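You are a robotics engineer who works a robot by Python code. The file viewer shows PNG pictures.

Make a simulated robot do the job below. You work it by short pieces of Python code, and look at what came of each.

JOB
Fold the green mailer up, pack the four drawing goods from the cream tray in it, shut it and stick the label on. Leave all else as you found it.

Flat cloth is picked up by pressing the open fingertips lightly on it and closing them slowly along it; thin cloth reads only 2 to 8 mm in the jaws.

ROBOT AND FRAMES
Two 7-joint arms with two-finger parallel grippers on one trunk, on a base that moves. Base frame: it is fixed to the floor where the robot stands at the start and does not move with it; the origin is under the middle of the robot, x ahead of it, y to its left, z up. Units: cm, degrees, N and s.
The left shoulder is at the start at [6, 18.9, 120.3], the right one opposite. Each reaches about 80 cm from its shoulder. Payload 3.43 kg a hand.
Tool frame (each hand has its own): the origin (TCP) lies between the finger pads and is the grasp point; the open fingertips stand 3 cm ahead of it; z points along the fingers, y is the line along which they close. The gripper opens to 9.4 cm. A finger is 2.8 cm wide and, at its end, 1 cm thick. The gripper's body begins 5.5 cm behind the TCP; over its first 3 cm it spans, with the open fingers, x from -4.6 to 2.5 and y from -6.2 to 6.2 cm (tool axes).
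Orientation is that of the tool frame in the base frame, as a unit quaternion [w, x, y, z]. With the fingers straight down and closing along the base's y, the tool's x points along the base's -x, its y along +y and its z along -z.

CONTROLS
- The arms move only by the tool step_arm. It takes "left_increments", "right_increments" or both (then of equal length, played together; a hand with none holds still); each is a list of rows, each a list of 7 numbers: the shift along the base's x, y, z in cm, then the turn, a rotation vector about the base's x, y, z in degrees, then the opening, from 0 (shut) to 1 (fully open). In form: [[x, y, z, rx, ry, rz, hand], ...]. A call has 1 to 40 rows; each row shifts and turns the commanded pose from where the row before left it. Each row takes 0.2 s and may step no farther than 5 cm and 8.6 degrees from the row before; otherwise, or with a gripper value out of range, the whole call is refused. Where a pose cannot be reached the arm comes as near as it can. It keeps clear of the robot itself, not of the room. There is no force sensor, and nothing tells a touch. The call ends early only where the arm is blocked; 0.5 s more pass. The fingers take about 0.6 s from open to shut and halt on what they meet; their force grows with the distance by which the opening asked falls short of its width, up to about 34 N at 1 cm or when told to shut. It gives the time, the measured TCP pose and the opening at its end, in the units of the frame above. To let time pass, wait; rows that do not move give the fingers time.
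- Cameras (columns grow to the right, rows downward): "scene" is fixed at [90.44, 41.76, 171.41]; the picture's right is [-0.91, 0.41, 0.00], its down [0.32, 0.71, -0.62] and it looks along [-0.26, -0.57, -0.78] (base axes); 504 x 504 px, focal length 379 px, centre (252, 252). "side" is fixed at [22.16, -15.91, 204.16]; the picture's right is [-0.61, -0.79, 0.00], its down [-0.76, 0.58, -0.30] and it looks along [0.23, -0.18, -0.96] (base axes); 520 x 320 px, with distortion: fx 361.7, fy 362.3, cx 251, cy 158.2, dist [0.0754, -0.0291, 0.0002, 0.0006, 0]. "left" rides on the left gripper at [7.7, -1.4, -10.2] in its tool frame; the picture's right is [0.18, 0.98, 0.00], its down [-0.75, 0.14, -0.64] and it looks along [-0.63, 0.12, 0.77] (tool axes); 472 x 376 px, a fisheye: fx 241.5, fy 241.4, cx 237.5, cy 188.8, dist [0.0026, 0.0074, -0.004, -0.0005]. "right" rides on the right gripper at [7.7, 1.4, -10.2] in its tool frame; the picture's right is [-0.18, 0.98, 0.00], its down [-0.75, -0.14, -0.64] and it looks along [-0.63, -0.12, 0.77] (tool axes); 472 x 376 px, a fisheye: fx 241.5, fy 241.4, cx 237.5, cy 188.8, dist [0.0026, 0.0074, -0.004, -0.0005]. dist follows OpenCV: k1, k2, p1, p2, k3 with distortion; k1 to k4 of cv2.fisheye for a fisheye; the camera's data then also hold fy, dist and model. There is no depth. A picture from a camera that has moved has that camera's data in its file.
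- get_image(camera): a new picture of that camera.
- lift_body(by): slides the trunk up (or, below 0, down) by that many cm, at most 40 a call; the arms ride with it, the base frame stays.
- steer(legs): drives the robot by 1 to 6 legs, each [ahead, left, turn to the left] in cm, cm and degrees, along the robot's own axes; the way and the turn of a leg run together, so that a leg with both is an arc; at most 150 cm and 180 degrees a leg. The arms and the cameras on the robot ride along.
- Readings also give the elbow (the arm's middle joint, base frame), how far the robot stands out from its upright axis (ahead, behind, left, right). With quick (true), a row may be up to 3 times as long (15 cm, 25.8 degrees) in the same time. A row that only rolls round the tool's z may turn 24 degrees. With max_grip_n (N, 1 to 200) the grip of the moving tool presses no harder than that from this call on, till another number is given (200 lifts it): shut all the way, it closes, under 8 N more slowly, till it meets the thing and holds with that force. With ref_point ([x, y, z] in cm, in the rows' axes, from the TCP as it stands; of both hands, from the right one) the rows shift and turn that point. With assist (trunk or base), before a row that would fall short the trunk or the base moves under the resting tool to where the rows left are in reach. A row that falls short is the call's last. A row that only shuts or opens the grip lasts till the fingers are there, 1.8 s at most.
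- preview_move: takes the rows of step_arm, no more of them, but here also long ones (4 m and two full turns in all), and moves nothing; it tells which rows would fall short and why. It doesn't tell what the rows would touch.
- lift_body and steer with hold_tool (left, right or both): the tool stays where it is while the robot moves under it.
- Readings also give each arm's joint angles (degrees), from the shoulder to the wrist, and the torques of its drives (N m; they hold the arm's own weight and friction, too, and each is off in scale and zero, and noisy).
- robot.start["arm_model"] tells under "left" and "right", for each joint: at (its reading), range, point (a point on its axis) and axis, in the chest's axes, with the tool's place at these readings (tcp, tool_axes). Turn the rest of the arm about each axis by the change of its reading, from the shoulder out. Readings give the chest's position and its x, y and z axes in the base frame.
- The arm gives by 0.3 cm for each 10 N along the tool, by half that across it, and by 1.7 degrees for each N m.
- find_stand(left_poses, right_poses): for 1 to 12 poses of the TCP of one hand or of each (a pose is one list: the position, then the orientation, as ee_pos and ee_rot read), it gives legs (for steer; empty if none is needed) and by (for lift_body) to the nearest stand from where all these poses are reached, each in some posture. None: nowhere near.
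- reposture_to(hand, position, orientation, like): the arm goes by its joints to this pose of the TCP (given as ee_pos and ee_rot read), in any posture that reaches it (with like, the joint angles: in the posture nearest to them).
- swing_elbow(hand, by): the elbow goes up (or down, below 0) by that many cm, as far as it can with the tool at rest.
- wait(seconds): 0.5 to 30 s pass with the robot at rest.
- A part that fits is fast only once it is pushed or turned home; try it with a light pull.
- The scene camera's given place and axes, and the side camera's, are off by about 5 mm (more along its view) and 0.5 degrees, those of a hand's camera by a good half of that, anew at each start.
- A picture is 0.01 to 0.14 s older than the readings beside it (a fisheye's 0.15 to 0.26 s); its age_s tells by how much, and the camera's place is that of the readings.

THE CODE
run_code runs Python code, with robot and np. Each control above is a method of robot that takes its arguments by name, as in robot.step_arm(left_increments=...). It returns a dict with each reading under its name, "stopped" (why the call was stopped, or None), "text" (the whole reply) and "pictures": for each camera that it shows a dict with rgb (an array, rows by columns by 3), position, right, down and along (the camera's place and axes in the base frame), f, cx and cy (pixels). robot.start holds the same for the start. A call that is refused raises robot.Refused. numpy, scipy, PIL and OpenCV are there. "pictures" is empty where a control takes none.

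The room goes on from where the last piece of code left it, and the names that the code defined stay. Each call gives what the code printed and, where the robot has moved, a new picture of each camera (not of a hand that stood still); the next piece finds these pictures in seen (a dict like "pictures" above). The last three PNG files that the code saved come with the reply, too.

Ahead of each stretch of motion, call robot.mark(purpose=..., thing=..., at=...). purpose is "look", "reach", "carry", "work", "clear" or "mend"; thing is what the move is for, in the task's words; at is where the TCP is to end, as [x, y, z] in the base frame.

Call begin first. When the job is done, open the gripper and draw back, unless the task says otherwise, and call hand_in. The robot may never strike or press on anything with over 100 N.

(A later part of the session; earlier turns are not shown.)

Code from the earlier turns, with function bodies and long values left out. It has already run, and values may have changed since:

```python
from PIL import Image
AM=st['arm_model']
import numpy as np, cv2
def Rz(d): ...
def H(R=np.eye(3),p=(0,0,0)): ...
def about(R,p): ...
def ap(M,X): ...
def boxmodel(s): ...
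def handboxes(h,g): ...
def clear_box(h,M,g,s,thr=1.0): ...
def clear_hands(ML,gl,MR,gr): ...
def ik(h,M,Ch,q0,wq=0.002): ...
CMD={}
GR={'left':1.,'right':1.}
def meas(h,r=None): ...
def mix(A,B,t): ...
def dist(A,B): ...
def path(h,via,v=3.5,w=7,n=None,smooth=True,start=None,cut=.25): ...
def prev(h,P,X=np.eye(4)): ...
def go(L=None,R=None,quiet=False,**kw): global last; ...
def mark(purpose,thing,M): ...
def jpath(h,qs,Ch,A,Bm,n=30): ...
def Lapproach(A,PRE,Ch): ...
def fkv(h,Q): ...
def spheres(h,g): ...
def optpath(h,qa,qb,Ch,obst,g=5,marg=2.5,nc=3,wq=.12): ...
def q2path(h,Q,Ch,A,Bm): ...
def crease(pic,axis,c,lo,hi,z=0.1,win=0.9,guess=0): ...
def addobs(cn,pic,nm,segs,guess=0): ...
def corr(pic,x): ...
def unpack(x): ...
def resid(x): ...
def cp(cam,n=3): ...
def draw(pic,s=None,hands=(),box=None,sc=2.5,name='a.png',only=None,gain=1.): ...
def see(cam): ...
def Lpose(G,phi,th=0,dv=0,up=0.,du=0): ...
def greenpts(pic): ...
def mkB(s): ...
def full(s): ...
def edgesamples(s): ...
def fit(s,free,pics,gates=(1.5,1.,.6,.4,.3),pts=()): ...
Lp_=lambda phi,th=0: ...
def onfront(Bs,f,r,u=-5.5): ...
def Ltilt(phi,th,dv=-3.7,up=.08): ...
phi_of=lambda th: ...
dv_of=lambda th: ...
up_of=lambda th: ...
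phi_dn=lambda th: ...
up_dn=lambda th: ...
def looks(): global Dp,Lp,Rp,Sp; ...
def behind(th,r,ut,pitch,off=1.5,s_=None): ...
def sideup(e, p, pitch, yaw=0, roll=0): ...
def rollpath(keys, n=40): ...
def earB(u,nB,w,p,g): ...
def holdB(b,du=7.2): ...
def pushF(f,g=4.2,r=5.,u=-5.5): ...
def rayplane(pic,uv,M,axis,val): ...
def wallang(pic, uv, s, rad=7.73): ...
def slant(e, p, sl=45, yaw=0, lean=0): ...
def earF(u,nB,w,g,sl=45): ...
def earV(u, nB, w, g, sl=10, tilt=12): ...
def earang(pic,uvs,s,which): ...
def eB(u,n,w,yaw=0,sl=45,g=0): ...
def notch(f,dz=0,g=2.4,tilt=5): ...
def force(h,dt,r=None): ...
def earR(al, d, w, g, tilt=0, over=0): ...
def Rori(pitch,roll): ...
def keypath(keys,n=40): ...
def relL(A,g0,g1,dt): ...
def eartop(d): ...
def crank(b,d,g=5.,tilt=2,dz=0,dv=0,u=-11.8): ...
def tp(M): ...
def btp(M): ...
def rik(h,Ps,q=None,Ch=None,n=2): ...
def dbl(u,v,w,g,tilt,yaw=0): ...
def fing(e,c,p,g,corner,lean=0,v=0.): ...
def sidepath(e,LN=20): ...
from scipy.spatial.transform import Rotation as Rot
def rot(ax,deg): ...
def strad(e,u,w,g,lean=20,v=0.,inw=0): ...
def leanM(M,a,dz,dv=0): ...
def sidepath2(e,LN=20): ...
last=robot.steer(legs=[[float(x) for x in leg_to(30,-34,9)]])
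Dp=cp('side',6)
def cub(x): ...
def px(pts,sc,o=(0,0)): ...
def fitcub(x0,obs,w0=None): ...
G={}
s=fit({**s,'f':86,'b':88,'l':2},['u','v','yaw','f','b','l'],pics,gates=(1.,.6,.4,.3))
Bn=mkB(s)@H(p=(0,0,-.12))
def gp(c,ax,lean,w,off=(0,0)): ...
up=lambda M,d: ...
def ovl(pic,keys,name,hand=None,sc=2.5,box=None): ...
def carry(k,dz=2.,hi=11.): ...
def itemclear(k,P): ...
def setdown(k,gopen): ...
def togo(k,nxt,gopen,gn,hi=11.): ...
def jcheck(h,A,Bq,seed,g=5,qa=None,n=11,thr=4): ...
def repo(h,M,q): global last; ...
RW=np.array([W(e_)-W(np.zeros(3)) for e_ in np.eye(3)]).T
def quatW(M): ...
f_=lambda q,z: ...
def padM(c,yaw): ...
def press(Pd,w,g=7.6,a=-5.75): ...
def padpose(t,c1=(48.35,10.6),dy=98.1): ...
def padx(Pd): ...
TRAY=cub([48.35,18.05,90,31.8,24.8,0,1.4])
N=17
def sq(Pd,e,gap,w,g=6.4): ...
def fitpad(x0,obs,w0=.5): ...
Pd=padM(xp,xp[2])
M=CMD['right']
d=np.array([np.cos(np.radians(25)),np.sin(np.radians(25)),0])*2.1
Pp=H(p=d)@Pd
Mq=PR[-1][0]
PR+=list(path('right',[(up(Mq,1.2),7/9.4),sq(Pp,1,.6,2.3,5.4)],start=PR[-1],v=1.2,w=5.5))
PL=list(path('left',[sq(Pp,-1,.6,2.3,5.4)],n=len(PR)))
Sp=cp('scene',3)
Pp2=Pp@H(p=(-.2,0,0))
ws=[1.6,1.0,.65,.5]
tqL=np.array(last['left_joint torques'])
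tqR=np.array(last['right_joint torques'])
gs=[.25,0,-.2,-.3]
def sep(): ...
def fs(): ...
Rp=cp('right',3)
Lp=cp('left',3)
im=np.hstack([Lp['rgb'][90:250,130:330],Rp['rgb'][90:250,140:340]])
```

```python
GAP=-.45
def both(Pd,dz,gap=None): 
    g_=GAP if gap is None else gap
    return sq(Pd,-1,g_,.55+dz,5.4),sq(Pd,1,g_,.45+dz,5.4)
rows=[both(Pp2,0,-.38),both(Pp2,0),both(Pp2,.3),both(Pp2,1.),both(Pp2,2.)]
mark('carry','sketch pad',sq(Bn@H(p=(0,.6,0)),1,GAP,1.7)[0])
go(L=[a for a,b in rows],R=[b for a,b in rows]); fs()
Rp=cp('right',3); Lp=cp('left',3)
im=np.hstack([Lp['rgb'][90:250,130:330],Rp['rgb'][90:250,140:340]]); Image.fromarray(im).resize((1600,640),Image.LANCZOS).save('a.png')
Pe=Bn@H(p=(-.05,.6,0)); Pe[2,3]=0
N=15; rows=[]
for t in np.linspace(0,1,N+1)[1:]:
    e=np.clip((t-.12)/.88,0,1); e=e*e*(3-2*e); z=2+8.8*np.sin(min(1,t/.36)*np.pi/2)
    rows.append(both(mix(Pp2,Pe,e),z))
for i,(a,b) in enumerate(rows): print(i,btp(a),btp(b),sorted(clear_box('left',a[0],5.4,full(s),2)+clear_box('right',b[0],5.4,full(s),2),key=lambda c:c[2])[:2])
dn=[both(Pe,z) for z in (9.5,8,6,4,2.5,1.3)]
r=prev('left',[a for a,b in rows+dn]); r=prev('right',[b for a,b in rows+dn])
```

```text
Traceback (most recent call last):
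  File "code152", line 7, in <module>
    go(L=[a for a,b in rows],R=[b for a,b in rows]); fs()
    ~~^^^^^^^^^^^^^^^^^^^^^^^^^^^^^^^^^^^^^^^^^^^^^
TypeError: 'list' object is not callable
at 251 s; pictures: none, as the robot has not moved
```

```python
import gc,dis,types
c=[o for o in gc.get_objects() if isinstance(o,types.FunctionType) and o.__name__=='rows']; print(c)
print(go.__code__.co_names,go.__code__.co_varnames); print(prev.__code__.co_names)
dis.dis(go)
```

```text
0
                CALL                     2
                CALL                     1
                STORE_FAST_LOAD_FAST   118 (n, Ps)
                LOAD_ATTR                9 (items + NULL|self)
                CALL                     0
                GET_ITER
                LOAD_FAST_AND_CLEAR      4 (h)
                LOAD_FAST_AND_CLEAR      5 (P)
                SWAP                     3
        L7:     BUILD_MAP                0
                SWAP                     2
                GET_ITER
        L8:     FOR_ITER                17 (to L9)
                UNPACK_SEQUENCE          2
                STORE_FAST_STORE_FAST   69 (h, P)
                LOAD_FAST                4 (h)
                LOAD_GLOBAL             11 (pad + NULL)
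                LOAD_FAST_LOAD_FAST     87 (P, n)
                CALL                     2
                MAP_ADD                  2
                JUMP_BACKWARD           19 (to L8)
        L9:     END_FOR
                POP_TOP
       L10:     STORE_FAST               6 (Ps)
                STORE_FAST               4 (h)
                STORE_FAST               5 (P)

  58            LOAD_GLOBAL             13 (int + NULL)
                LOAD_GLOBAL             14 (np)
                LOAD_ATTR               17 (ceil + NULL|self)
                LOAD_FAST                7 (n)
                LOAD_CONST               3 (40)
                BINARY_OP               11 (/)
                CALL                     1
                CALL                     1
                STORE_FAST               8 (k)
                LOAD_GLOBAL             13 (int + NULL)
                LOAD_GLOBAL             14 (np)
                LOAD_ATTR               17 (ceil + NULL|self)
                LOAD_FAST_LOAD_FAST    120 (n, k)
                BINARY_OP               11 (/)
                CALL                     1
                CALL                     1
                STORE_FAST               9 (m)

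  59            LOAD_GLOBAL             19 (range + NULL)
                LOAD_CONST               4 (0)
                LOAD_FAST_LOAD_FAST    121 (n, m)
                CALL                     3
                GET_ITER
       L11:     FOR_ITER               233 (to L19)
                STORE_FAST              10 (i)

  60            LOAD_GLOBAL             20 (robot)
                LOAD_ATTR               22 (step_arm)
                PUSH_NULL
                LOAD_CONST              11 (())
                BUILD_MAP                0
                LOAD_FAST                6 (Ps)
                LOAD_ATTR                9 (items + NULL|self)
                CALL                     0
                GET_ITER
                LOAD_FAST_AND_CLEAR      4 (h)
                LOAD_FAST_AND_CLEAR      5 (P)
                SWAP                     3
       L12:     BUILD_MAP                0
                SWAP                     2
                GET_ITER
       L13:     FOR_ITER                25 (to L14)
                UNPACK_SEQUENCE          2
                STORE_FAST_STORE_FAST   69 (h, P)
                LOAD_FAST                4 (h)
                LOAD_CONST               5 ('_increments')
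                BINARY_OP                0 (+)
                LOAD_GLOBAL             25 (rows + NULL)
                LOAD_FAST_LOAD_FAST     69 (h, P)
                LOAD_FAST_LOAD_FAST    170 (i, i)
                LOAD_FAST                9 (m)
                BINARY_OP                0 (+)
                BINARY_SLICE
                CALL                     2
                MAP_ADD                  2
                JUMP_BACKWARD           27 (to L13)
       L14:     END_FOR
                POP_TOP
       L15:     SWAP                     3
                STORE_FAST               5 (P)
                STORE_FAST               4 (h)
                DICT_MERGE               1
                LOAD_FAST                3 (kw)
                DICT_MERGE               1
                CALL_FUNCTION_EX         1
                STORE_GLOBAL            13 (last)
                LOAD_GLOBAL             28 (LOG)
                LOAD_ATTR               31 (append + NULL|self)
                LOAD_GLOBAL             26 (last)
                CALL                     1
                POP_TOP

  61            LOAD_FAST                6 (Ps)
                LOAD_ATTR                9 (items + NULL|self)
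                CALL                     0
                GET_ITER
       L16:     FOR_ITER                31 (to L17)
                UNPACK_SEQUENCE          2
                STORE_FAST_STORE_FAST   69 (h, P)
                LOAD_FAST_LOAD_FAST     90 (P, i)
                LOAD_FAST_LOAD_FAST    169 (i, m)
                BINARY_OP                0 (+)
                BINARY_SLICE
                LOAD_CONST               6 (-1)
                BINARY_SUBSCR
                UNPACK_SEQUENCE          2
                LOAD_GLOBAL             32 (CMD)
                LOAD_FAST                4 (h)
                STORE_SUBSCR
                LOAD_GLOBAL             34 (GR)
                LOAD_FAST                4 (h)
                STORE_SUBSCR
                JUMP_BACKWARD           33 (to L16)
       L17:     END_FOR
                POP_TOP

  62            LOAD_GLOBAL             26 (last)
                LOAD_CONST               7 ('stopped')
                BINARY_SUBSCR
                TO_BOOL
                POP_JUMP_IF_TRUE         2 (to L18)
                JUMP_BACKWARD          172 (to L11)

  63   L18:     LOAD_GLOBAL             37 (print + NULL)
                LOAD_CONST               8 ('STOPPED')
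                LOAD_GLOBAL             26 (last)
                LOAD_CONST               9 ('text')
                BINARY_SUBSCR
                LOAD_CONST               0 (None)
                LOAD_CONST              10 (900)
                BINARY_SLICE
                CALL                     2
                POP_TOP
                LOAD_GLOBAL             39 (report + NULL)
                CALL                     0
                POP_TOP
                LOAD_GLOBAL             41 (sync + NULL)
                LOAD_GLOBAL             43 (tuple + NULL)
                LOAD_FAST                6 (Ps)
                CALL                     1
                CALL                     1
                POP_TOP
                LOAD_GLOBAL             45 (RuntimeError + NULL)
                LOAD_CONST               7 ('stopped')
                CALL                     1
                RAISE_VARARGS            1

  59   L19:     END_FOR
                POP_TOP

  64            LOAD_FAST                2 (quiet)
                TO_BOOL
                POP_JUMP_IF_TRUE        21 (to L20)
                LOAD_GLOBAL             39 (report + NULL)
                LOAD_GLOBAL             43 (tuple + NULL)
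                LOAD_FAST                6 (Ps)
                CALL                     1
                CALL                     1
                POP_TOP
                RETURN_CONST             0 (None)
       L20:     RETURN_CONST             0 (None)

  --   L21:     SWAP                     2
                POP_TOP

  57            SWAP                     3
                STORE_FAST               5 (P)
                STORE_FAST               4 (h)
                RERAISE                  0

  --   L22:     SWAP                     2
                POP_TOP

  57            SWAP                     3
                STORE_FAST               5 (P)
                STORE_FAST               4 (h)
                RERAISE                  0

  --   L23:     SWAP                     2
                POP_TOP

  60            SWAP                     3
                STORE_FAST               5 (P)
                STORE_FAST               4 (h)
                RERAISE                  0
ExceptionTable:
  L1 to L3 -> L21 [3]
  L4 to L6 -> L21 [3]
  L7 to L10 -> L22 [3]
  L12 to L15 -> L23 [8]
at 251 s; pictures: none, as the robot has not moved
```

```python
def rows(h,P,X=None):
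    out=[]; A_=CMD[h]
    for p in P:
        M_,g_=p if isinstance(p,tuple) else (p,GR[h])
        if X is not None: M_=X@M_
        out.append([float(x) for x in RW@(M_[:3,3]-A_[:3,3])]+[float(x) for x in RW@np.degrees(Rot.from_matrix(M_[:3,:3]@A_[:3,:3].T).as_rotvec())]+[float(np.clip(g_,0,1))]); A_=M_
    return out
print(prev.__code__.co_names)
Q=[both(Pp2,0,-.38),both(Pp2,0),both(Pp2,.3),both(Pp2,1.),both(Pp2,2.)]
print(np.round(rows('left',[a for a,b in Q]),2)); print(np.round(rows('right',[b for a,b in Q]),2))
print(np.round(rows('right',[(about(Rz(5),CMD['right'][:3,3])@H(p=(1,0,0))@CMD['right'],.5)]),2),RW.round(3))
r=prev('left',[a for a,b in Q])
```

```text
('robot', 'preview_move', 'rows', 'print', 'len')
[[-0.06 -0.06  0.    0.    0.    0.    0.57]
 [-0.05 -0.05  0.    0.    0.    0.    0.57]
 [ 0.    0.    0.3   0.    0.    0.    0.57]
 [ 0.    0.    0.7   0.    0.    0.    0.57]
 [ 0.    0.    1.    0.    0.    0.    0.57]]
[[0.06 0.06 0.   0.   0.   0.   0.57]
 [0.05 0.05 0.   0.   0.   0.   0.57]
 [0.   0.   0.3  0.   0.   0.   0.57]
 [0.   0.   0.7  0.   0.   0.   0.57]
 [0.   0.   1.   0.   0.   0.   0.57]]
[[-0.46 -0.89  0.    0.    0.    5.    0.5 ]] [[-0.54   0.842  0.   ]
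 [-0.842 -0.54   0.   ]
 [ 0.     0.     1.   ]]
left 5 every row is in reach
at 251 s; pictures: scene, side
```

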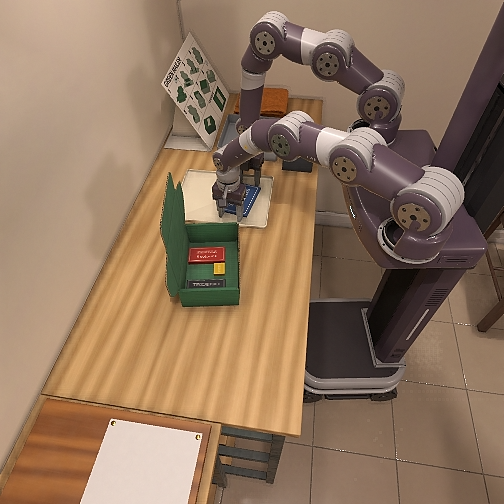

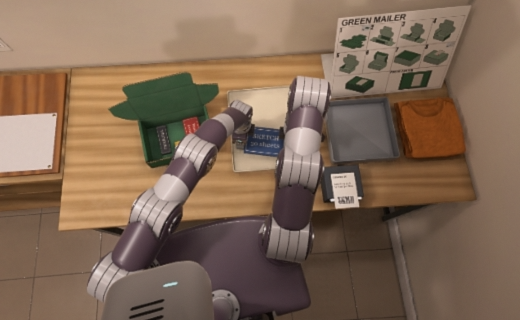

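```python
import inspect
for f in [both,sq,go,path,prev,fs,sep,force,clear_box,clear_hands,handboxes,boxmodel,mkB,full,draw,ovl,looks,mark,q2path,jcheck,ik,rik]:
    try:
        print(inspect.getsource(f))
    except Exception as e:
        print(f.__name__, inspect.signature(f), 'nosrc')
print(s); print(GAP if 'GAP' in globals() else None)
print([ (tp(a),tp(b)) for a,b in Q])
```

```text
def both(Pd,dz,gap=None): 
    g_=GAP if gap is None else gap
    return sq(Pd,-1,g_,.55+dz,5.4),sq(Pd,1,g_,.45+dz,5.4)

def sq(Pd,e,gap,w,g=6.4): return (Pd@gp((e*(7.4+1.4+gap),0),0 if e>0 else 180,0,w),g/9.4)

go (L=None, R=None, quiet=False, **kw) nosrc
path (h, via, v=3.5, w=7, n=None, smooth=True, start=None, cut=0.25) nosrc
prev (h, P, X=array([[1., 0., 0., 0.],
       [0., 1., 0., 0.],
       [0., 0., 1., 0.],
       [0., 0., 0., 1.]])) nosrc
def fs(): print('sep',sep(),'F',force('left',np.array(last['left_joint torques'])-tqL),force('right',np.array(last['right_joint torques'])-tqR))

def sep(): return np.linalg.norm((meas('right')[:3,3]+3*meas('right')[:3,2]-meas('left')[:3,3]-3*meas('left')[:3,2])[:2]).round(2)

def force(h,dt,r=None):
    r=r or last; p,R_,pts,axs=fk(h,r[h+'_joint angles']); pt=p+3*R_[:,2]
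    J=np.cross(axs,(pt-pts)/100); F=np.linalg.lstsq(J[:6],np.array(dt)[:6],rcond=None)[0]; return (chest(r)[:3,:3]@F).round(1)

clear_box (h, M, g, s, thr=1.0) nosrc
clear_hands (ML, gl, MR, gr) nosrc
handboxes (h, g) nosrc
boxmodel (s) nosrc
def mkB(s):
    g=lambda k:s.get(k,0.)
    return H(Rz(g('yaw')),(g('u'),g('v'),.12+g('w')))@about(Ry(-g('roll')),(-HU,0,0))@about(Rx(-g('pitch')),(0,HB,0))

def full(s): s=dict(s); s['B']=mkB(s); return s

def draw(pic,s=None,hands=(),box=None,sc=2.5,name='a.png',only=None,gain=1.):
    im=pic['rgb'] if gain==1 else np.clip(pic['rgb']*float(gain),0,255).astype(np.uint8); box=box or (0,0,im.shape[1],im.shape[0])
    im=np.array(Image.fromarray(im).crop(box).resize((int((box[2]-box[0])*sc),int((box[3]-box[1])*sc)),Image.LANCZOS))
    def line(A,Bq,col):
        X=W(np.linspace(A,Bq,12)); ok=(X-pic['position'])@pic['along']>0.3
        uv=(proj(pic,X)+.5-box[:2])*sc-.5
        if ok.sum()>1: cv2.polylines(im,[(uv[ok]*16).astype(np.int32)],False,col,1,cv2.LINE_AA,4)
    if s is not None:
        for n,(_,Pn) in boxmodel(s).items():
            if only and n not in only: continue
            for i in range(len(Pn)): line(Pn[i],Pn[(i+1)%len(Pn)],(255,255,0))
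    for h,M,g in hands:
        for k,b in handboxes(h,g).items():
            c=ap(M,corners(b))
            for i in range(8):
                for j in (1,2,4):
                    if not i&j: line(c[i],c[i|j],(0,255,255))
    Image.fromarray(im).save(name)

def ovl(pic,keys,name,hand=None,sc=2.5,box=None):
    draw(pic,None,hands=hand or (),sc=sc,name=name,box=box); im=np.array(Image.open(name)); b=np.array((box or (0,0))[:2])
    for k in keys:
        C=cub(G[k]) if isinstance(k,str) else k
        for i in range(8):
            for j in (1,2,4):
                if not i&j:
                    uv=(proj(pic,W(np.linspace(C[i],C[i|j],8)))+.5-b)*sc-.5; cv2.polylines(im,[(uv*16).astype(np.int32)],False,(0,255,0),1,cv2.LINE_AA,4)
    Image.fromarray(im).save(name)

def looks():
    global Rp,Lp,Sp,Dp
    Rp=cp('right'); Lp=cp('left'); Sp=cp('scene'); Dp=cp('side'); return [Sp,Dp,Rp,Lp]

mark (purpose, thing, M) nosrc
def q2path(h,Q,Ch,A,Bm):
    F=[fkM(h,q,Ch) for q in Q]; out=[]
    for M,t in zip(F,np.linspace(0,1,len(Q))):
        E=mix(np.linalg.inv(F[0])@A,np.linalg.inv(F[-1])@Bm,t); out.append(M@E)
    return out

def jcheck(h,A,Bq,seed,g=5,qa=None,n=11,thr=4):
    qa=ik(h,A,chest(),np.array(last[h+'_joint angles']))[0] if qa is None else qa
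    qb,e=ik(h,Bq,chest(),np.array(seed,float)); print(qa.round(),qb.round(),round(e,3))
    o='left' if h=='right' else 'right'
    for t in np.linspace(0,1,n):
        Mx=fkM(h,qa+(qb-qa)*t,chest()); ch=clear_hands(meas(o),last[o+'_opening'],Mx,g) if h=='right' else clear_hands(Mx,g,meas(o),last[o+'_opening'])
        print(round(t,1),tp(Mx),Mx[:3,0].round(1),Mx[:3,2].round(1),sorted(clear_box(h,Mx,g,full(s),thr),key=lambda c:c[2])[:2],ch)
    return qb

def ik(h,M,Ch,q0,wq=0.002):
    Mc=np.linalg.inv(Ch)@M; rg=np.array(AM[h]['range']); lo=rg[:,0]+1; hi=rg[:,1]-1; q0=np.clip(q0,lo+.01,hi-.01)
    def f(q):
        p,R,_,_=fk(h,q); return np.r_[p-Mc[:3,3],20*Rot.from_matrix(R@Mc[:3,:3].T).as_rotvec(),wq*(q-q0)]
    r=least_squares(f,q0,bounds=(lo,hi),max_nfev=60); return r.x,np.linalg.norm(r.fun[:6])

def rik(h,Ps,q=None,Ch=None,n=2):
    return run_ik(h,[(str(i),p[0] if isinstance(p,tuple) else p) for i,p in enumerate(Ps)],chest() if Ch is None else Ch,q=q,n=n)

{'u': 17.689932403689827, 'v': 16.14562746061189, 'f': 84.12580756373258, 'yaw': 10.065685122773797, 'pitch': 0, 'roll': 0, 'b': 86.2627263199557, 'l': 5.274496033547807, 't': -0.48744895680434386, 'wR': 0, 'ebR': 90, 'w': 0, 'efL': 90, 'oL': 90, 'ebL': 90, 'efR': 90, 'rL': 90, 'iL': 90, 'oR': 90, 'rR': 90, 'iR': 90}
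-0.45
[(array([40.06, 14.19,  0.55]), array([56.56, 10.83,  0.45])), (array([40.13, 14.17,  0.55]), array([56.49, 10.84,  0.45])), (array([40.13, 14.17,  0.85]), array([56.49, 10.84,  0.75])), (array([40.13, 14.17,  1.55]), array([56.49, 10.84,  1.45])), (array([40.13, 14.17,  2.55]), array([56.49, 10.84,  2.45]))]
at 251 s; pictures: none, as the robot has not moved
```

```python
mark('carry','sketch pad',Q[-1][1])
go(L=[a for a,b in Q],R=[b for a,b in Q]); fs()
looks()
Pl=Pp2.copy()
print(G.keys())
print(padM, padx)
```

```text
Traceback (most recent call last):
  File "code156", line 1, in <module>
    mark('carry','sketch pad',Q[-1][1])
    ~~~~^^^^^^^^^^^^^^^^^^^^^^^^^^^^^^^
ValueError: setting an array element with a sequence. The requested array has an inhomogeneous shape after 1 dimensions. The detected shape was (2,) + inhomogeneous part.
at 251 s; pictures: none, as the robot has not moved
```

```python
mark('carry','sketch pad',Q[-1][1][0])
go(L=[a for a,b in Q],R=[b for a,b in Q]); fs()
looks()
print(G.keys())
print(padM, padx)
```

```text
left tip [39.46 14.1   2.52] err [-0.62 -0.07 -0.03] 0.9deg open 5.39 q [-42, 77, 5, 52, -1, 46, -68]
right tip [56.82 10.64  2.55] err [ 0.31 -0.2   0.1 ] 0.4deg open 5.42 q [22, 56, 10, 106, -3, 8, -89]
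t 252.5 chest [ 30.5 -33.6  40.2] stopped None
sep 17.7 F [10.3 -3.8  3.4] [-14.6   5.3  -3.2]
dict_keys(['pad', 'red', 'char', 'putty'])
<function padM at 0x7f5e621cd4e0> <function padx at 0x7f5e624c8e00>
at 253 s; pictures: scene, right, left, side
```

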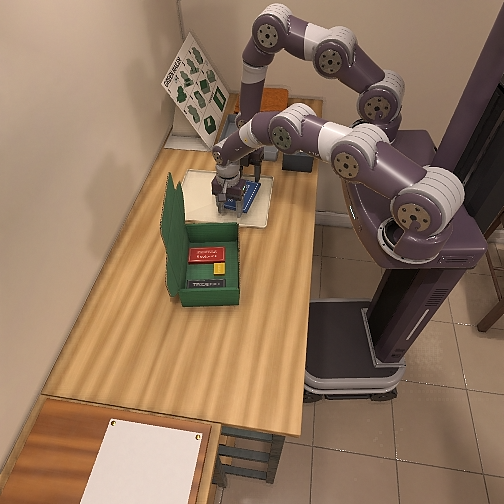

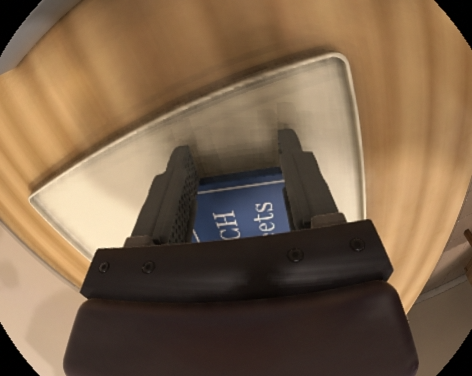

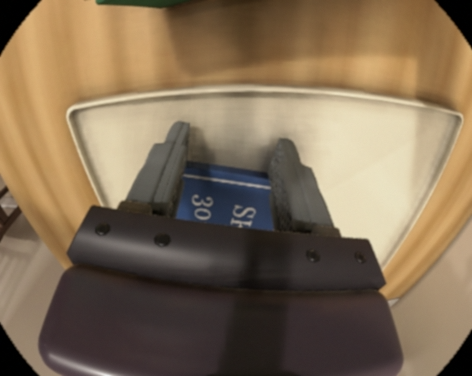

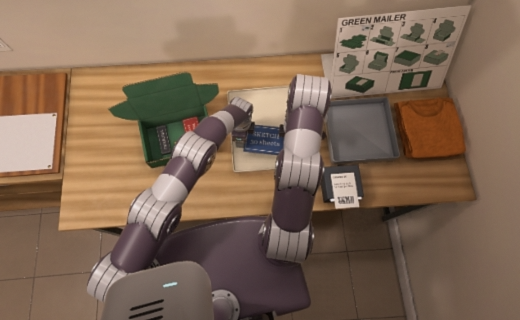

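```python
print(Pp2.round(2)); print(G['pad'])
def padc(Pd,dz):
    return ap(Pd,np.array([[x,y,z] for z in (0.35+dz,1.15+dz) for y in (-5.2,5.2) for x in (-7.4,7.4)]))
ovl(Sp,[padc(Pp2,2)],'a.png',sc=6,box=(190,160,290,240))
ovl(Dp,[padc(Pp2,2)],'b.png',sc=6,box=(215,100,315,180))
Pe=Bn@H(p=(-.05,.6,0)); Pe[2,3]=0
print(Pe.round(2))
E=[(0,3.5),(0.01,5.5),(.04,7.5),(.1,9.2),(.18,10.3),(.28,10.8),(.38,10.8),(.48,10.8),(.58,10.8),(.68,10.8),(.77,10.8),(.85,10.8),(.92,10.8),(.97,10.6),(1,10.2),(1,9.8)]
Q=[both(mix(Pp2,Pe,e),z) for e,z in E]
for i,h in enumerate(['left','right']):
    r=prev(h,[q[i] for q in Q]); print(h, r['text'][:200])
for (e,z),q in zip(E,Q):
    print(e,z,tp(q[0][0]),tp(q[1][0]),sorted(clear_box('left',q[0][0],5.4,full(s),2.0),key=lambda c:c[2])[:2],sorted(clear_box('right',q[1][0],5.4,full(s),2.0),key=lambda c:c[2])[:2])
for z in [8,6,4,2,1.25]:
    q=both(Pe,z); print(z,btp(q[0][0]),btp(q[1][0]),sorted(clear_box('left',q[0][0],5.4,full(s),2.0),key=lambda c:c[2])[:3],sorted(clear_box('right',q[1][0],5.4,full(s),2.0),key=lambda c:c[2])[:3])
```

```text
[[ 0.98  0.2   0.   48.31]
 [-0.2   0.98  0.   12.51]
 [ 0.    0.    1.    0.  ]
 [ 0.    0.    0.    1.  ]]
[42.66390743 19.41040673 91.85800722 14.70886477 10.31175622  0.4985657
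  0.74648864]
[[ 0.98 -0.17  0.   17.54]
 [ 0.17  0.98  0.   16.73]
 [ 0.    0.    1.    0.  ]
 [ 0.    0.    0.    1.  ]]
left 16 every row is in reach
left every row is in reach
right 16 right hand would fall short: row 6, 7, 8, 9, 10, 11, 12, 13, 14, 15 (row 6: the arm would meet the other arm; short by 0.4 cm and 0.0 degrees; another posture of the arm reaches the last pose; with assist the robot looks for a place from which the rows are in reach)
right right hand would fall short: row 6, 7, 8, 9, 10, 11, 12, 13, 14, 15 (row 6: the arm would meet the other arm; short by 0.4 cm and 0.0 degrees; another posture of the arm reaches the last pose; with as
0 3.5 [40.13 14.17  4.05] [56.49 10.84  3.95] [] []
0.01 5.5 [39.81 14.19  6.05] [56.19 10.92  5.95] [] []
0.04 7.5 [38.87 14.22  8.05] [55.29 11.14  7.95] [] []
0.1 9.2 [36.99 14.29  9.75] [53.47 11.57  9.65] [] []
0.18 10.3 [34.49 14.38 10.85] [51.05 12.16 10.75] [] []
0.28 10.8 [31.38 14.49 11.35] [48.01 12.89 11.25] [] []
0.38 10.8 [28.28 14.59 11.35] [44.95 13.63 11.25] [] []
0.48 10.8 [25.19 14.7  11.35] [41.89 14.37 11.25] [] []
0.58 10.8 [22.11 14.81 11.35] [38.81 15.1  11.25] [] []
0.68 10.8 [19.05 14.92 11.35] [35.72 15.84 11.25] [] []
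0.77 10.8 [16.3  15.01 11.35] [32.93 16.5  11.25] [] []
0.85 10.8 [13.86 15.1  11.35] [30.44 17.09 11.25] [('body', 'tuck', 1.7), ('body', 'lid', 1.8)] []
0.92 10.8 [11.74 15.18 11.35] [28.26 17.6  11.25] [('body', 'tuck', 1.3), ('body', 'lid', 1.4)] [('body', 'tuck', 1.8), ('body', 'lid', 1.9)]
0.97 10.6 [10.22 15.23 11.15] [26.7  17.97 11.05] [('body', 'lid', 1.1), ('body', 'tuck', 1.1)] [('body', 'tuck', 1.2), ('body', 'lid', 1.3)]
1 10.2 [ 9.31 15.27 10.75] [25.76 18.19 10.65] [('body', 'lid', 0.9), ('body', 'tuck', 0.9)] [('body', 'lid', 0.9), ('body', 'tuck', 0.9)]
1 9.8 [ 9.31 15.27 10.35] [25.76 18.19 10.25] [('body', 'lid', 0.9), ('body', 'tuck', 0.9)] [('body', 'lid', 0.9), ('body', 'tuck', 0.9)]
8 [-8.4   0.6   8.55] [8.3  0.6  8.45] [('body', 'lid', 0.9), ('body', 'wL', 0.9), ('body', 'tuck', 1.2)] [('body', 'lid', 0.9), ('body', 'wR', 0.9), ('body', 'tuck', 1.2)]
6 [-8.4   0.6   6.55] [8.3  0.6  6.45] [('body', 'lid', 1.0), ('body', 'wL', 1.0), ('f+', 'rL', 1.4)] [('body', 'lid', 1.0), ('body', 'wR', 1.0), ('f+', 'rR', 1.5)]
4 [-8.4   0.6   4.55] [8.3  0.6  4.45] [('body', 'lid', 1.1), ('body', 'wL', 1.1), ('f+', 'rL', 1.4)] [('body', 'lid', 1.1), ('body', 'wR', 1.1), ('f+', 'rR', 1.5)]
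2 [-8.4   0.6   2.55] [8.3  0.6  2.45] [('body', 'lid', 1.1), ('body', 'wL', 1.1), ('F+', 'rL', 1.4)] [('body', 'lid', 1.1), ('body', 'wR', 1.1), ('F+', 'rR', 1.5)]
1.25 [-8.4  0.6  1.8] [8.3 0.6 1.7] [('body', 'lid', 1.1), ('body', 'wL', 1.1), ('F+', 'rL', 1.4)] [('body', 'lid', 1.1), ('body', 'wR', 1.1), ('F+', 'rR', 1.5)]
at 253 s; pictures: scene, side, a.png, b.png
```

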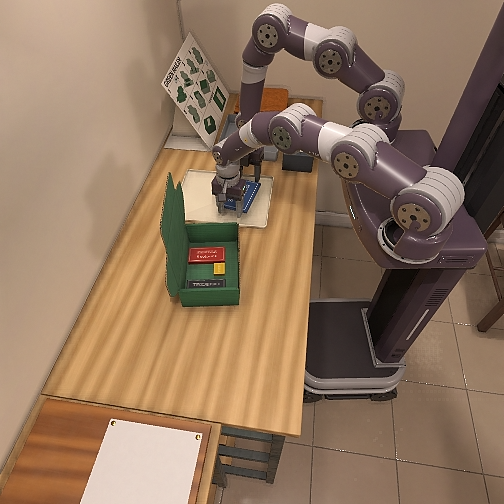

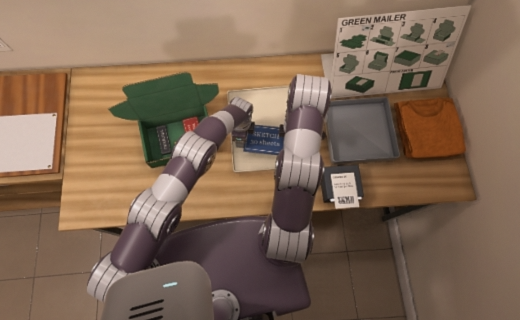

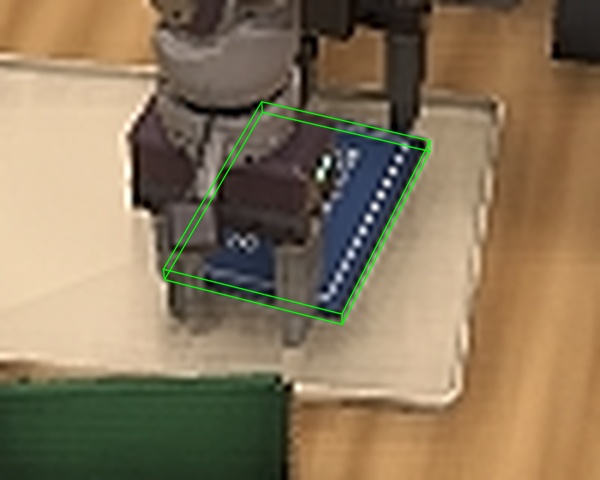

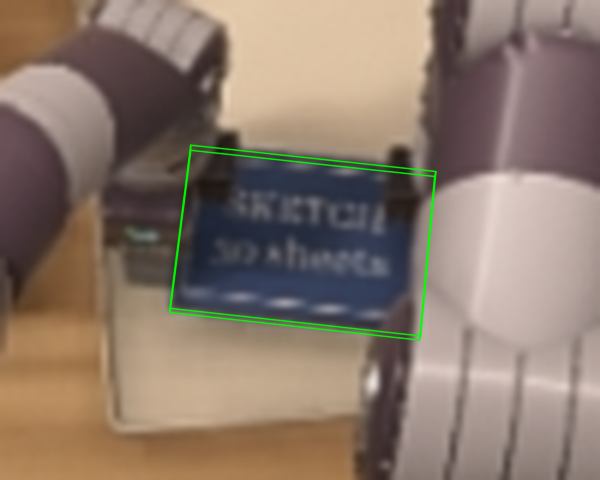

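```python
def prev2(L,R):
    r=robot.preview_move(left_increments=rows('left',L),right_increments=rows('right',R)); print(r['text'][:600]); return r
r=prev2([a for a,b in Q],[b for a,b in Q])
Q2=Q+[both(Pe,z) for z in [8,6,4,2,1.25]]
r=prev2([a for a,b in Q2],[b for a,b in Q2])
rik('left',[a for a,b in Q2],n=3); rik('right',[b for a,b in Q2],n=3)
```

```text
(h, P, X=None)
every row is in reach
every row is in reach
   left 0 0.0 14.6 [-42, 77, 0, 57, 0, 46, -69]
   left 1 0.0 15.9 [-42, 74, 0, 60, 0, 46, -69]
   left 2 0.0 17.4 [-41, 70, 1, 63, 0, 46, -69]
   left 3 0.0 19.0 [-39, 66, 1, 68, 0, 45, -69]
   left 4 0.0 20.3 [-37, 62, 2, 72, 0, 43, -70]
   left 5 0.0 21.4 [-33, 59, 4, 76, 0, 41, -71]
   left 6 0.0 22.1 [-30, 56, 5, 80, 0, 39, -72]
   left 7 0.0 22.7 [-26, 55, 6, 82, 0, 37, -74]
   left 8 0.0 23.3 [-23, 53, 7, 84, 0, 36, -75]
   left 9 0.0 23.8 [-19, 53, 7, 85, 0, 35, -77]
   left 10 0.0 24.2 [-16, 52, 7, 86, 0, 34, -78]
   left 11 0.0 24.6 [-13, 52, 7, 87, 0, 34, -80]
   left 12 0.0 24.8 [-10, 52, 7, 87, 0, 34, -81]
   left 13 0.0 24.9 [-8, 52, 8, 86, 0, 34, -82]
   left 14 0.0 24.8 [-7, 53, 8, 86, 0, 34, -82]
   left 15 0.0 24.7 [-7, 53, 8, 86, 0, 33, -82]
   left 16 0.0 24.0 [-7, 56, 8, 84, 0, 32, -82]
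   left 17 0.0 23.3 [-7, 58, 9, 83, 0, 30, -82]
   left 18 0.0 22.6 [-7, 61, 9, 81, 0, 29, -82]
   left 19 0.0 21.9 [-7, 64, 9, 79, 0, 28, -82]
   left 20 0.0 21.6 [-7, 65, 9, 78, 0, 27, -82]
   right 0 0.0 19.1 [22, 46, 25, 97, -1, 12, -91]
   right 1 0.0 19.4 [21, 43, 25, 99, 0, 14, -91]
   right 2 0.0 19.9 [20, 39, 24, 100, 0, 16, -90]
   right 3 0.0 20.4 [17, 37, 23, 102, 0, 18, -89]
   right 4 0.0 20.8 [13, 36, 22, 102, 0, 20, -86]
   right 5 0.0 21.3 [9, 36, 22, 101, 0, 22, -84]
   right 6 0.0 21.8 [4, 37, 21, 99, 0, 23, -82]
   right 7 0.0 22.4 [0, 39, 20, 97, 0, 25, -79]
   right 8 0.0 23.1 [-4, 41, 19, 94, 0, 27, -78]
   right 9 0.0 23.6 [-8, 43, 17, 90, 0, 29, -76]
   right 10 0.0 23.9 [-11, 46, 16, 87, 0, 32, -75]
   right 11 0.0 24.1 [-14, 48, 14, 83, 0, 34, -74]
   right 12 0.0 24.1 [-16, 51, 13, 80, 0, 37, -73]
   right 13 0.0 23.9 [-18, 53, 12, 77, 0, 38, -73]
   right 14 0.0 23.7 [-19, 54, 11, 75, 0, 39, -72]
   right 15 0.0 23.5 [-19, 55, 11, 75, 0, 39, -72]
   right 16 0.0 22.8 [-19, 57, 12, 74, 0, 37, -72]
   right 17 0.0 22.0 [-19, 60, 12, 72, 0, 36, -72]
   right 18 0.0 21.1 [-19, 63, 12, 70, 0, 35, -72]
   right 19 0.0 20.3 [-19, 66, 12, 68, 0, 34, -72]
   right 20 0.0 19.9 [-19, 67, 12, 67, 0, 33, -72]
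at 253 s; pictures: scene, side
```

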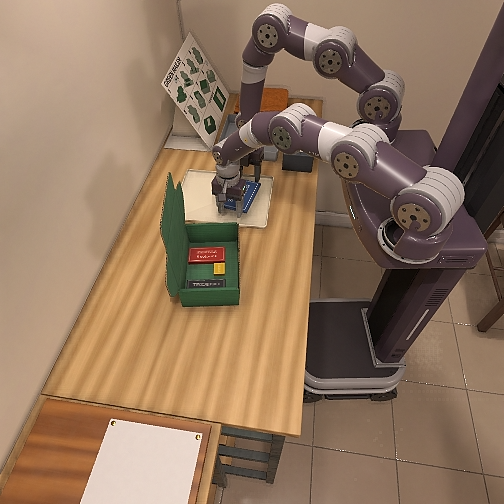

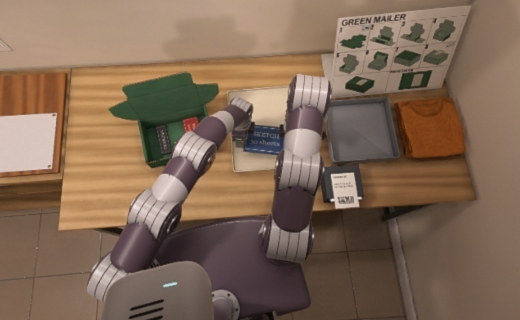

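```python
Pe=Bn@H(p=(-.05,.25,0)); Pe[2,3]=0
E=[(0,3.2),(0.005,4.8),(.02,6.6),(.05,8.3),(.1,9.6),(.17,10.4),(.25,10.8),(.33,10.8),(.41,10.8),(.49,10.8),(.57,10.8),(.65,10.8),(.73,10.8),(.8,10.8),(.86,10.8),(.91,10.8),(.95,10.7),(.98,10.5),(1,10.1),(1,9.6)]
Q=[both(mix(Pp2,Pe,e),z) for e,z in E]
r=prev2([a for a,b in Q],[b for a,b in Q]); assert 'every row' in r['text']
mark('carry','sketch pad',both(Pe,1.25)[1][0])
go(L=[a for a,b in Q],R=[b for a,b in Q]); fs(); looks()
draw(Sp,full(s),sc=5,box=(140,150,280,320),name='a.png')
ovl(Sp,[padc(Pe,9.6)],'b.png',sc=5,box=(140,150,280,320))
```

```text
every row is in reach
left tip [ 8.77 14.9  10.22] err [-0.57 -0.03  0.07] 0.7deg open 5.39 q [-7, 48, 17, 82, -1, 33, -81]
right tip [26.13 17.87 10.12] err [0.28 0.03 0.07] 0.6deg open 5.4 q [-18, 59, 1, 84, -1, 36, -72]
t 257.0 chest [ 30.2 -33.5  40.3] stopped None
sep 17.61 F [ 9.4  3.3 -6.5] [-14.4   0.3   3.8]
at 257 s; pictures: scene, right, left, side, a.png, b.png
```

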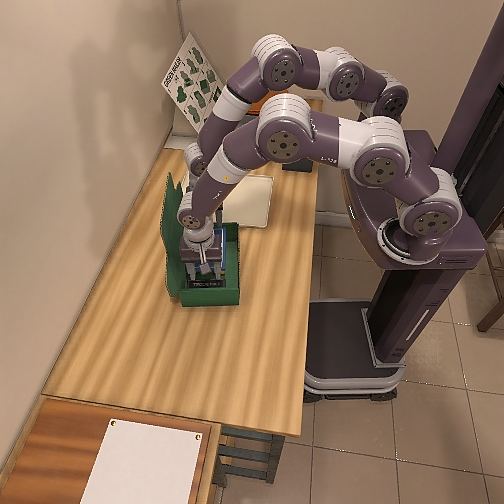

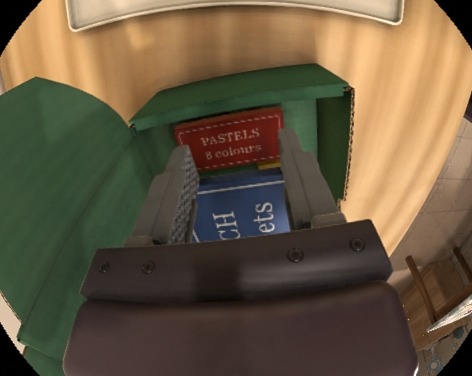

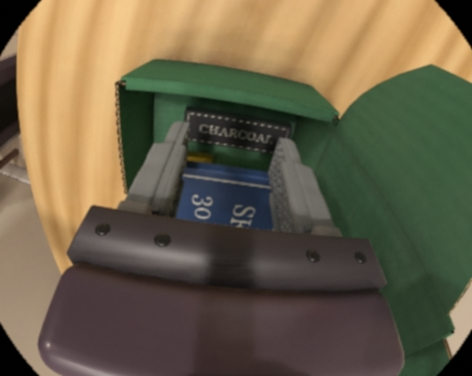

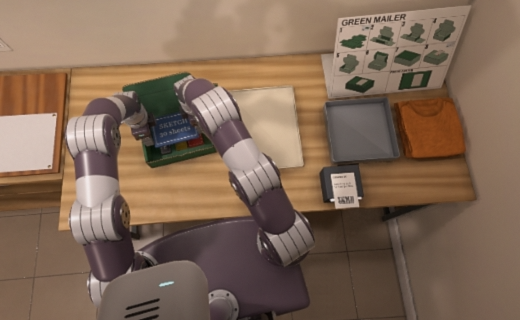

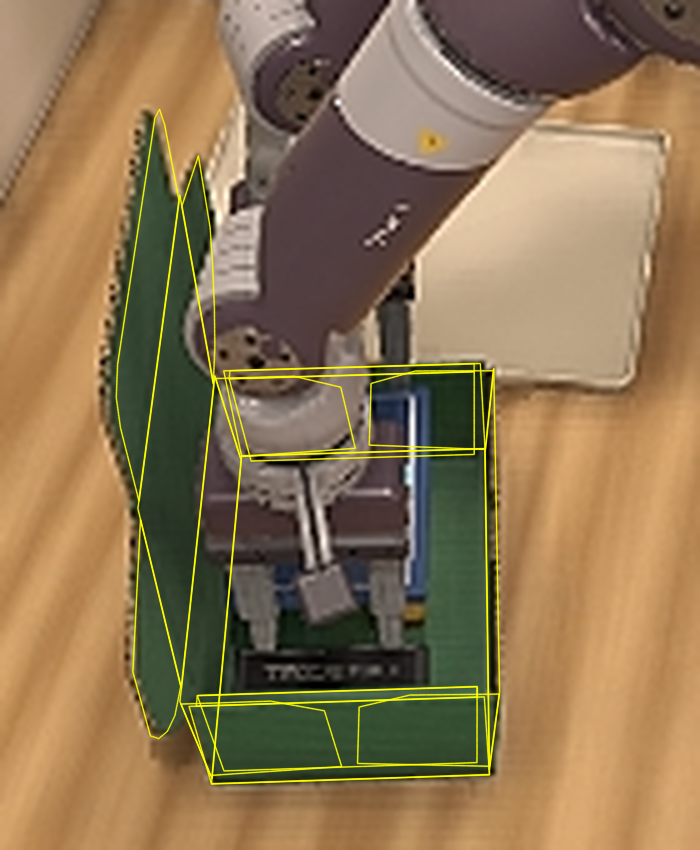

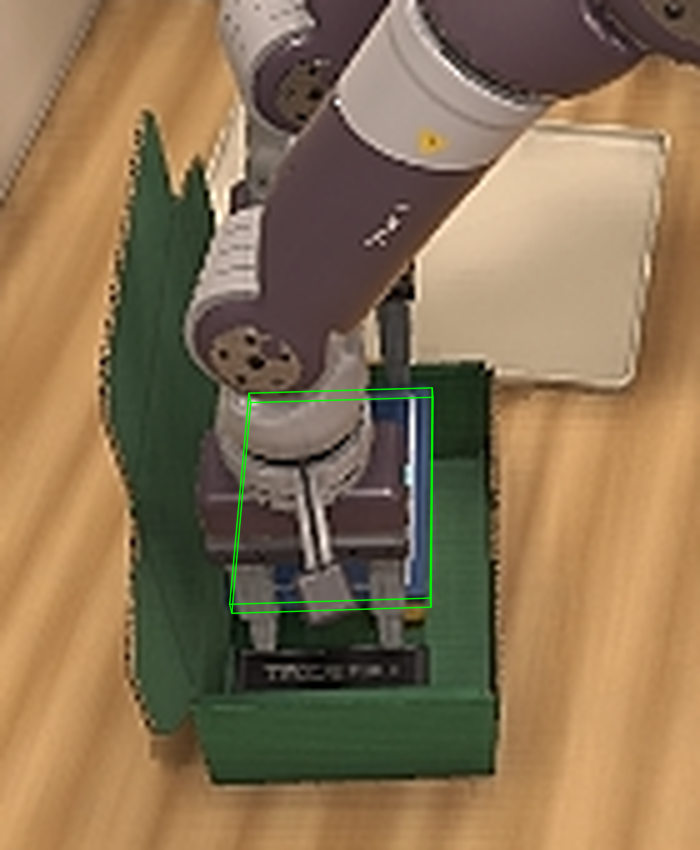

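```python
draw(Rp,full(s),sc=2.5,name='a.png',hands=[('right',meas('right'),5.4)],gain=1.4)
draw(Lp,full(s),sc=2.5,name='b.png',hands=[('left',meas('left'),5.4)],gain=1.4)
print(btp(meas('left')),btp(meas('right')))
```

```text
[-9.    0.33 10.22] [ 8.61  0.23 10.12]
at 257 s; pictures: a.png, b.png
```

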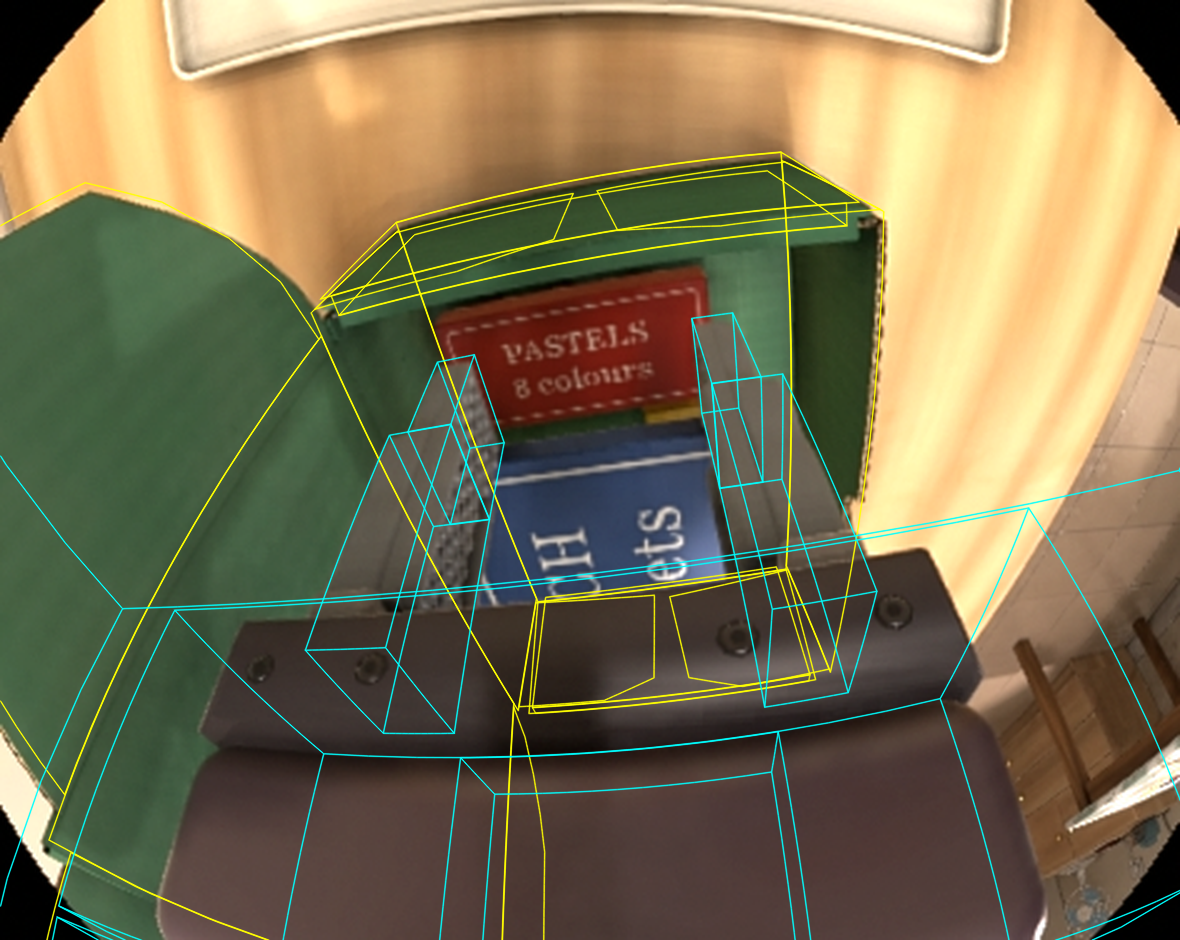

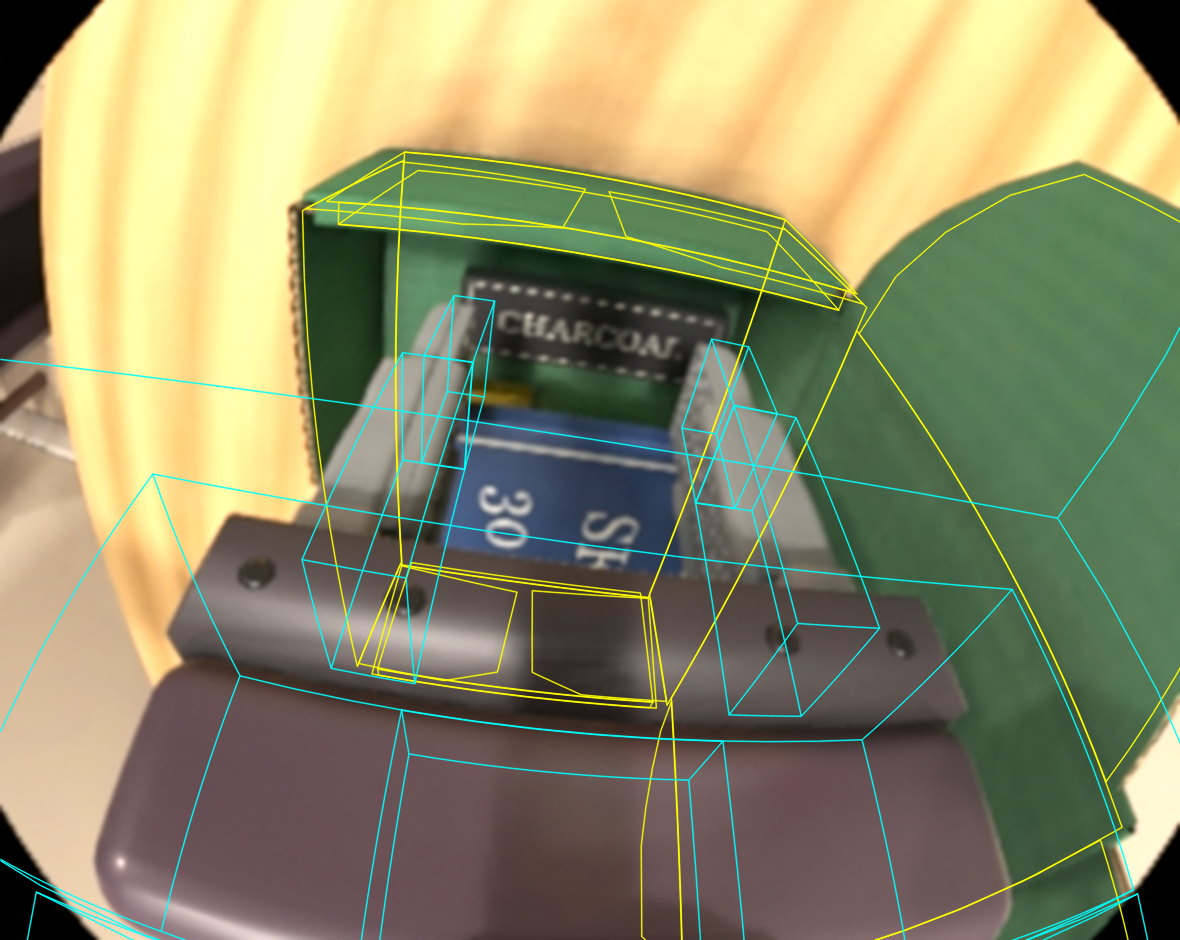

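```python
Pe=Bn@H(p=(.04,.25,0)); Pe[2,3]=0
Q=[both(Pe,z) for z in [9,7.8,6.3,4.8,3.4,2.3,1.65,1.3]]
go(L=[a for a,b in Q],R=[b for a,b in Q]); fs(); looks()
print(btp(meas('left')),btp(meas('right')))
```

```text
left tip [ 8.86 14.79  1.83] err [-0.57 -0.14 -0.02] 0.8deg open 5.39 q [-7, 60, 19, 74, -1, 27, -81]
right tip [26.31 17.69  1.9 ] err [ 0.38 -0.18  0.15] 0.7deg open 5.4 q [-18, 70, 3, 77, -1, 30, -72]
t 258.9 chest [ 30.2 -33.5  40.3] stopped None
sep 17.69 F [10.7  2.  -1.6] [-15.7  -2.2   3.6]
[-8.93  0.21  1.83] [8.76 0.02 1.9 ]
at 259 s; pictures: scene, right, left, side
```

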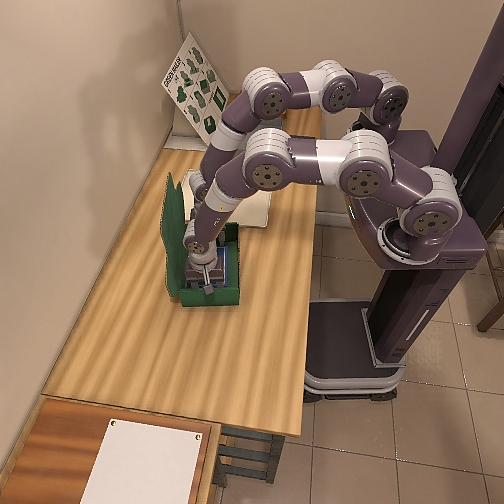

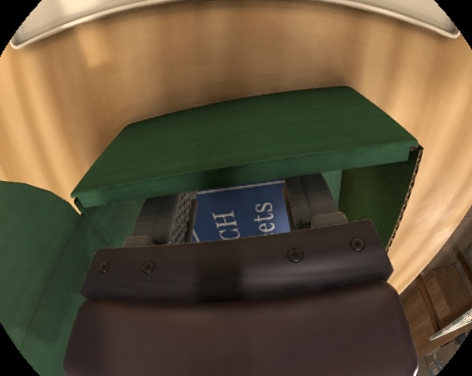

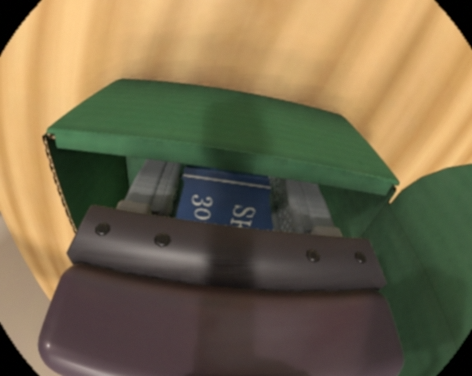

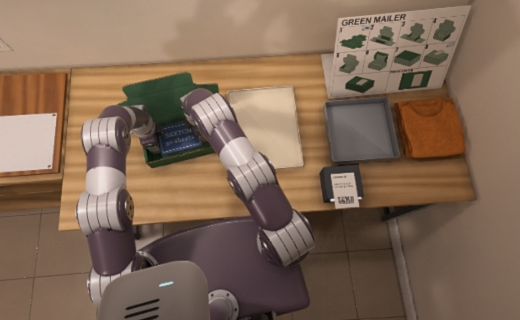

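```python
Q=[both(Pe,1.2,-.2),both(Pe,1.2,.1),both(Pe,1.25,.2)]+[both(Pe,z,.2) for z in [1.8,3.2,5.4,7.8,9.6]]
mark('clear','sketch pad',Q[-1][1][0])
go(L=[a for a,b in Q],R=[b for a,b in Q]); looks()
print(btp(meas('left')),btp(meas('right')))
print(handboxes('right',0.6))
for n,(M_,Pn) in boxmodel(full(s)).items():
    if n in ('lid','tuck','wR','front','back','f','b'): print(n, ap(np.linalg.inv(Bn),Pn).round(2).tolist())
print(list(boxmodel(full(s)).keys()))
print(AM['right']['range'])
```

```text
left tip [ 8.6  14.7  10.33] err [-0.23 -0.12  0.18] 0.3deg open 5.36 q [-6, 48, 18, 81, 0, 33, -82]
right tip [26.32 17.74 10.05] err [-0.23 -0.23 -0.  ] 0.1deg open 5.39 q [-18, 58, 2, 84, 0, 36, -73]
t 261.6 chest [ 30.2 -33.6  40.3] stopped None
[-9.2   0.16 10.33] [ 8.77  0.07 10.05]
{'f+': ((-1.4, 1.4), (0.3, 1.3), (0, 3)), 'f-': ((-1.4, 1.4), (-1.3, -0.3), (0, 3)), 'F+': ((-1.4, 1.4), (0.3, 1.75), (-5.5, 0)), 'F-': ((-1.4, 1.4), (-1.75, -0.3), (-5.5, 0)), 'body': ((-2.5, 2.5), (-6.2, 6.2), (-10.5, -5.5)), 'motor': ((-4.6, -2.5), (-3, 3), (-11, -5.5)), 'wrist': ((-4, 4), (-4, 4), (-24.5, -10.5)), 'cam': ((6.6, 10.8), (-0.6000000000000001, 3.4), (-13.4, -9)), 'stalk': ((4, 7), (0.3999999999999999, 2.4), (-14, -11))}
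front [[-11.47, -8.41, 7.81], [11.47, -8.41, 7.81], [11.47, -7.62, 0.12], [-11.47, -7.62, 0.12]]
back [[-11.47, 7.62, 0.12], [11.47, 7.62, 0.12], [11.47, 8.13, 7.87], [-11.47, 8.13, 7.87]]
lid [[-10.66, 8.13, 7.87], [10.66, 8.13, 7.87], [10.66, 7.73, 22.78], [-10.66, 7.73, 22.78]]
tuck [[-10.2, 7.73, 22.78], [10.2, 7.73, 22.78], [10.2, 7.63, 27.88], [9.7, 7.61, 29.28], [8.3, 7.6, 29.88], [-8.3, 7.6, 29.88], [-9.7, 7.61, 29.28], [-10.2, 7.63, 27.88]]
wR [[10.66, 8.12, 8.08], [12.9, 8.1, 8.78], [14.8, 8.06, 10.28], [16.4, 8.01, 12.18], [17.5, 7.96, 14.18], [17.5, 7.81, 19.58], [10.66, 7.75, 21.98]]
['base', 'front', 'back', 'lid', 'tuck', 'efR', 'ebR', 'wR', 'oR', 'rR', 'iR', 'efL', 'ebL', 'wL', 'oL', 'rL', 'iL']
[[-129.0, 129.0], [-18.0, 155.0], [-26.0, 95.0], [2.0, 147.0], [-164.0, 164.0], [-115.0, 55.0], [-172.0, 172.0]]
at 262 s; pictures: scene, right, left, side
```

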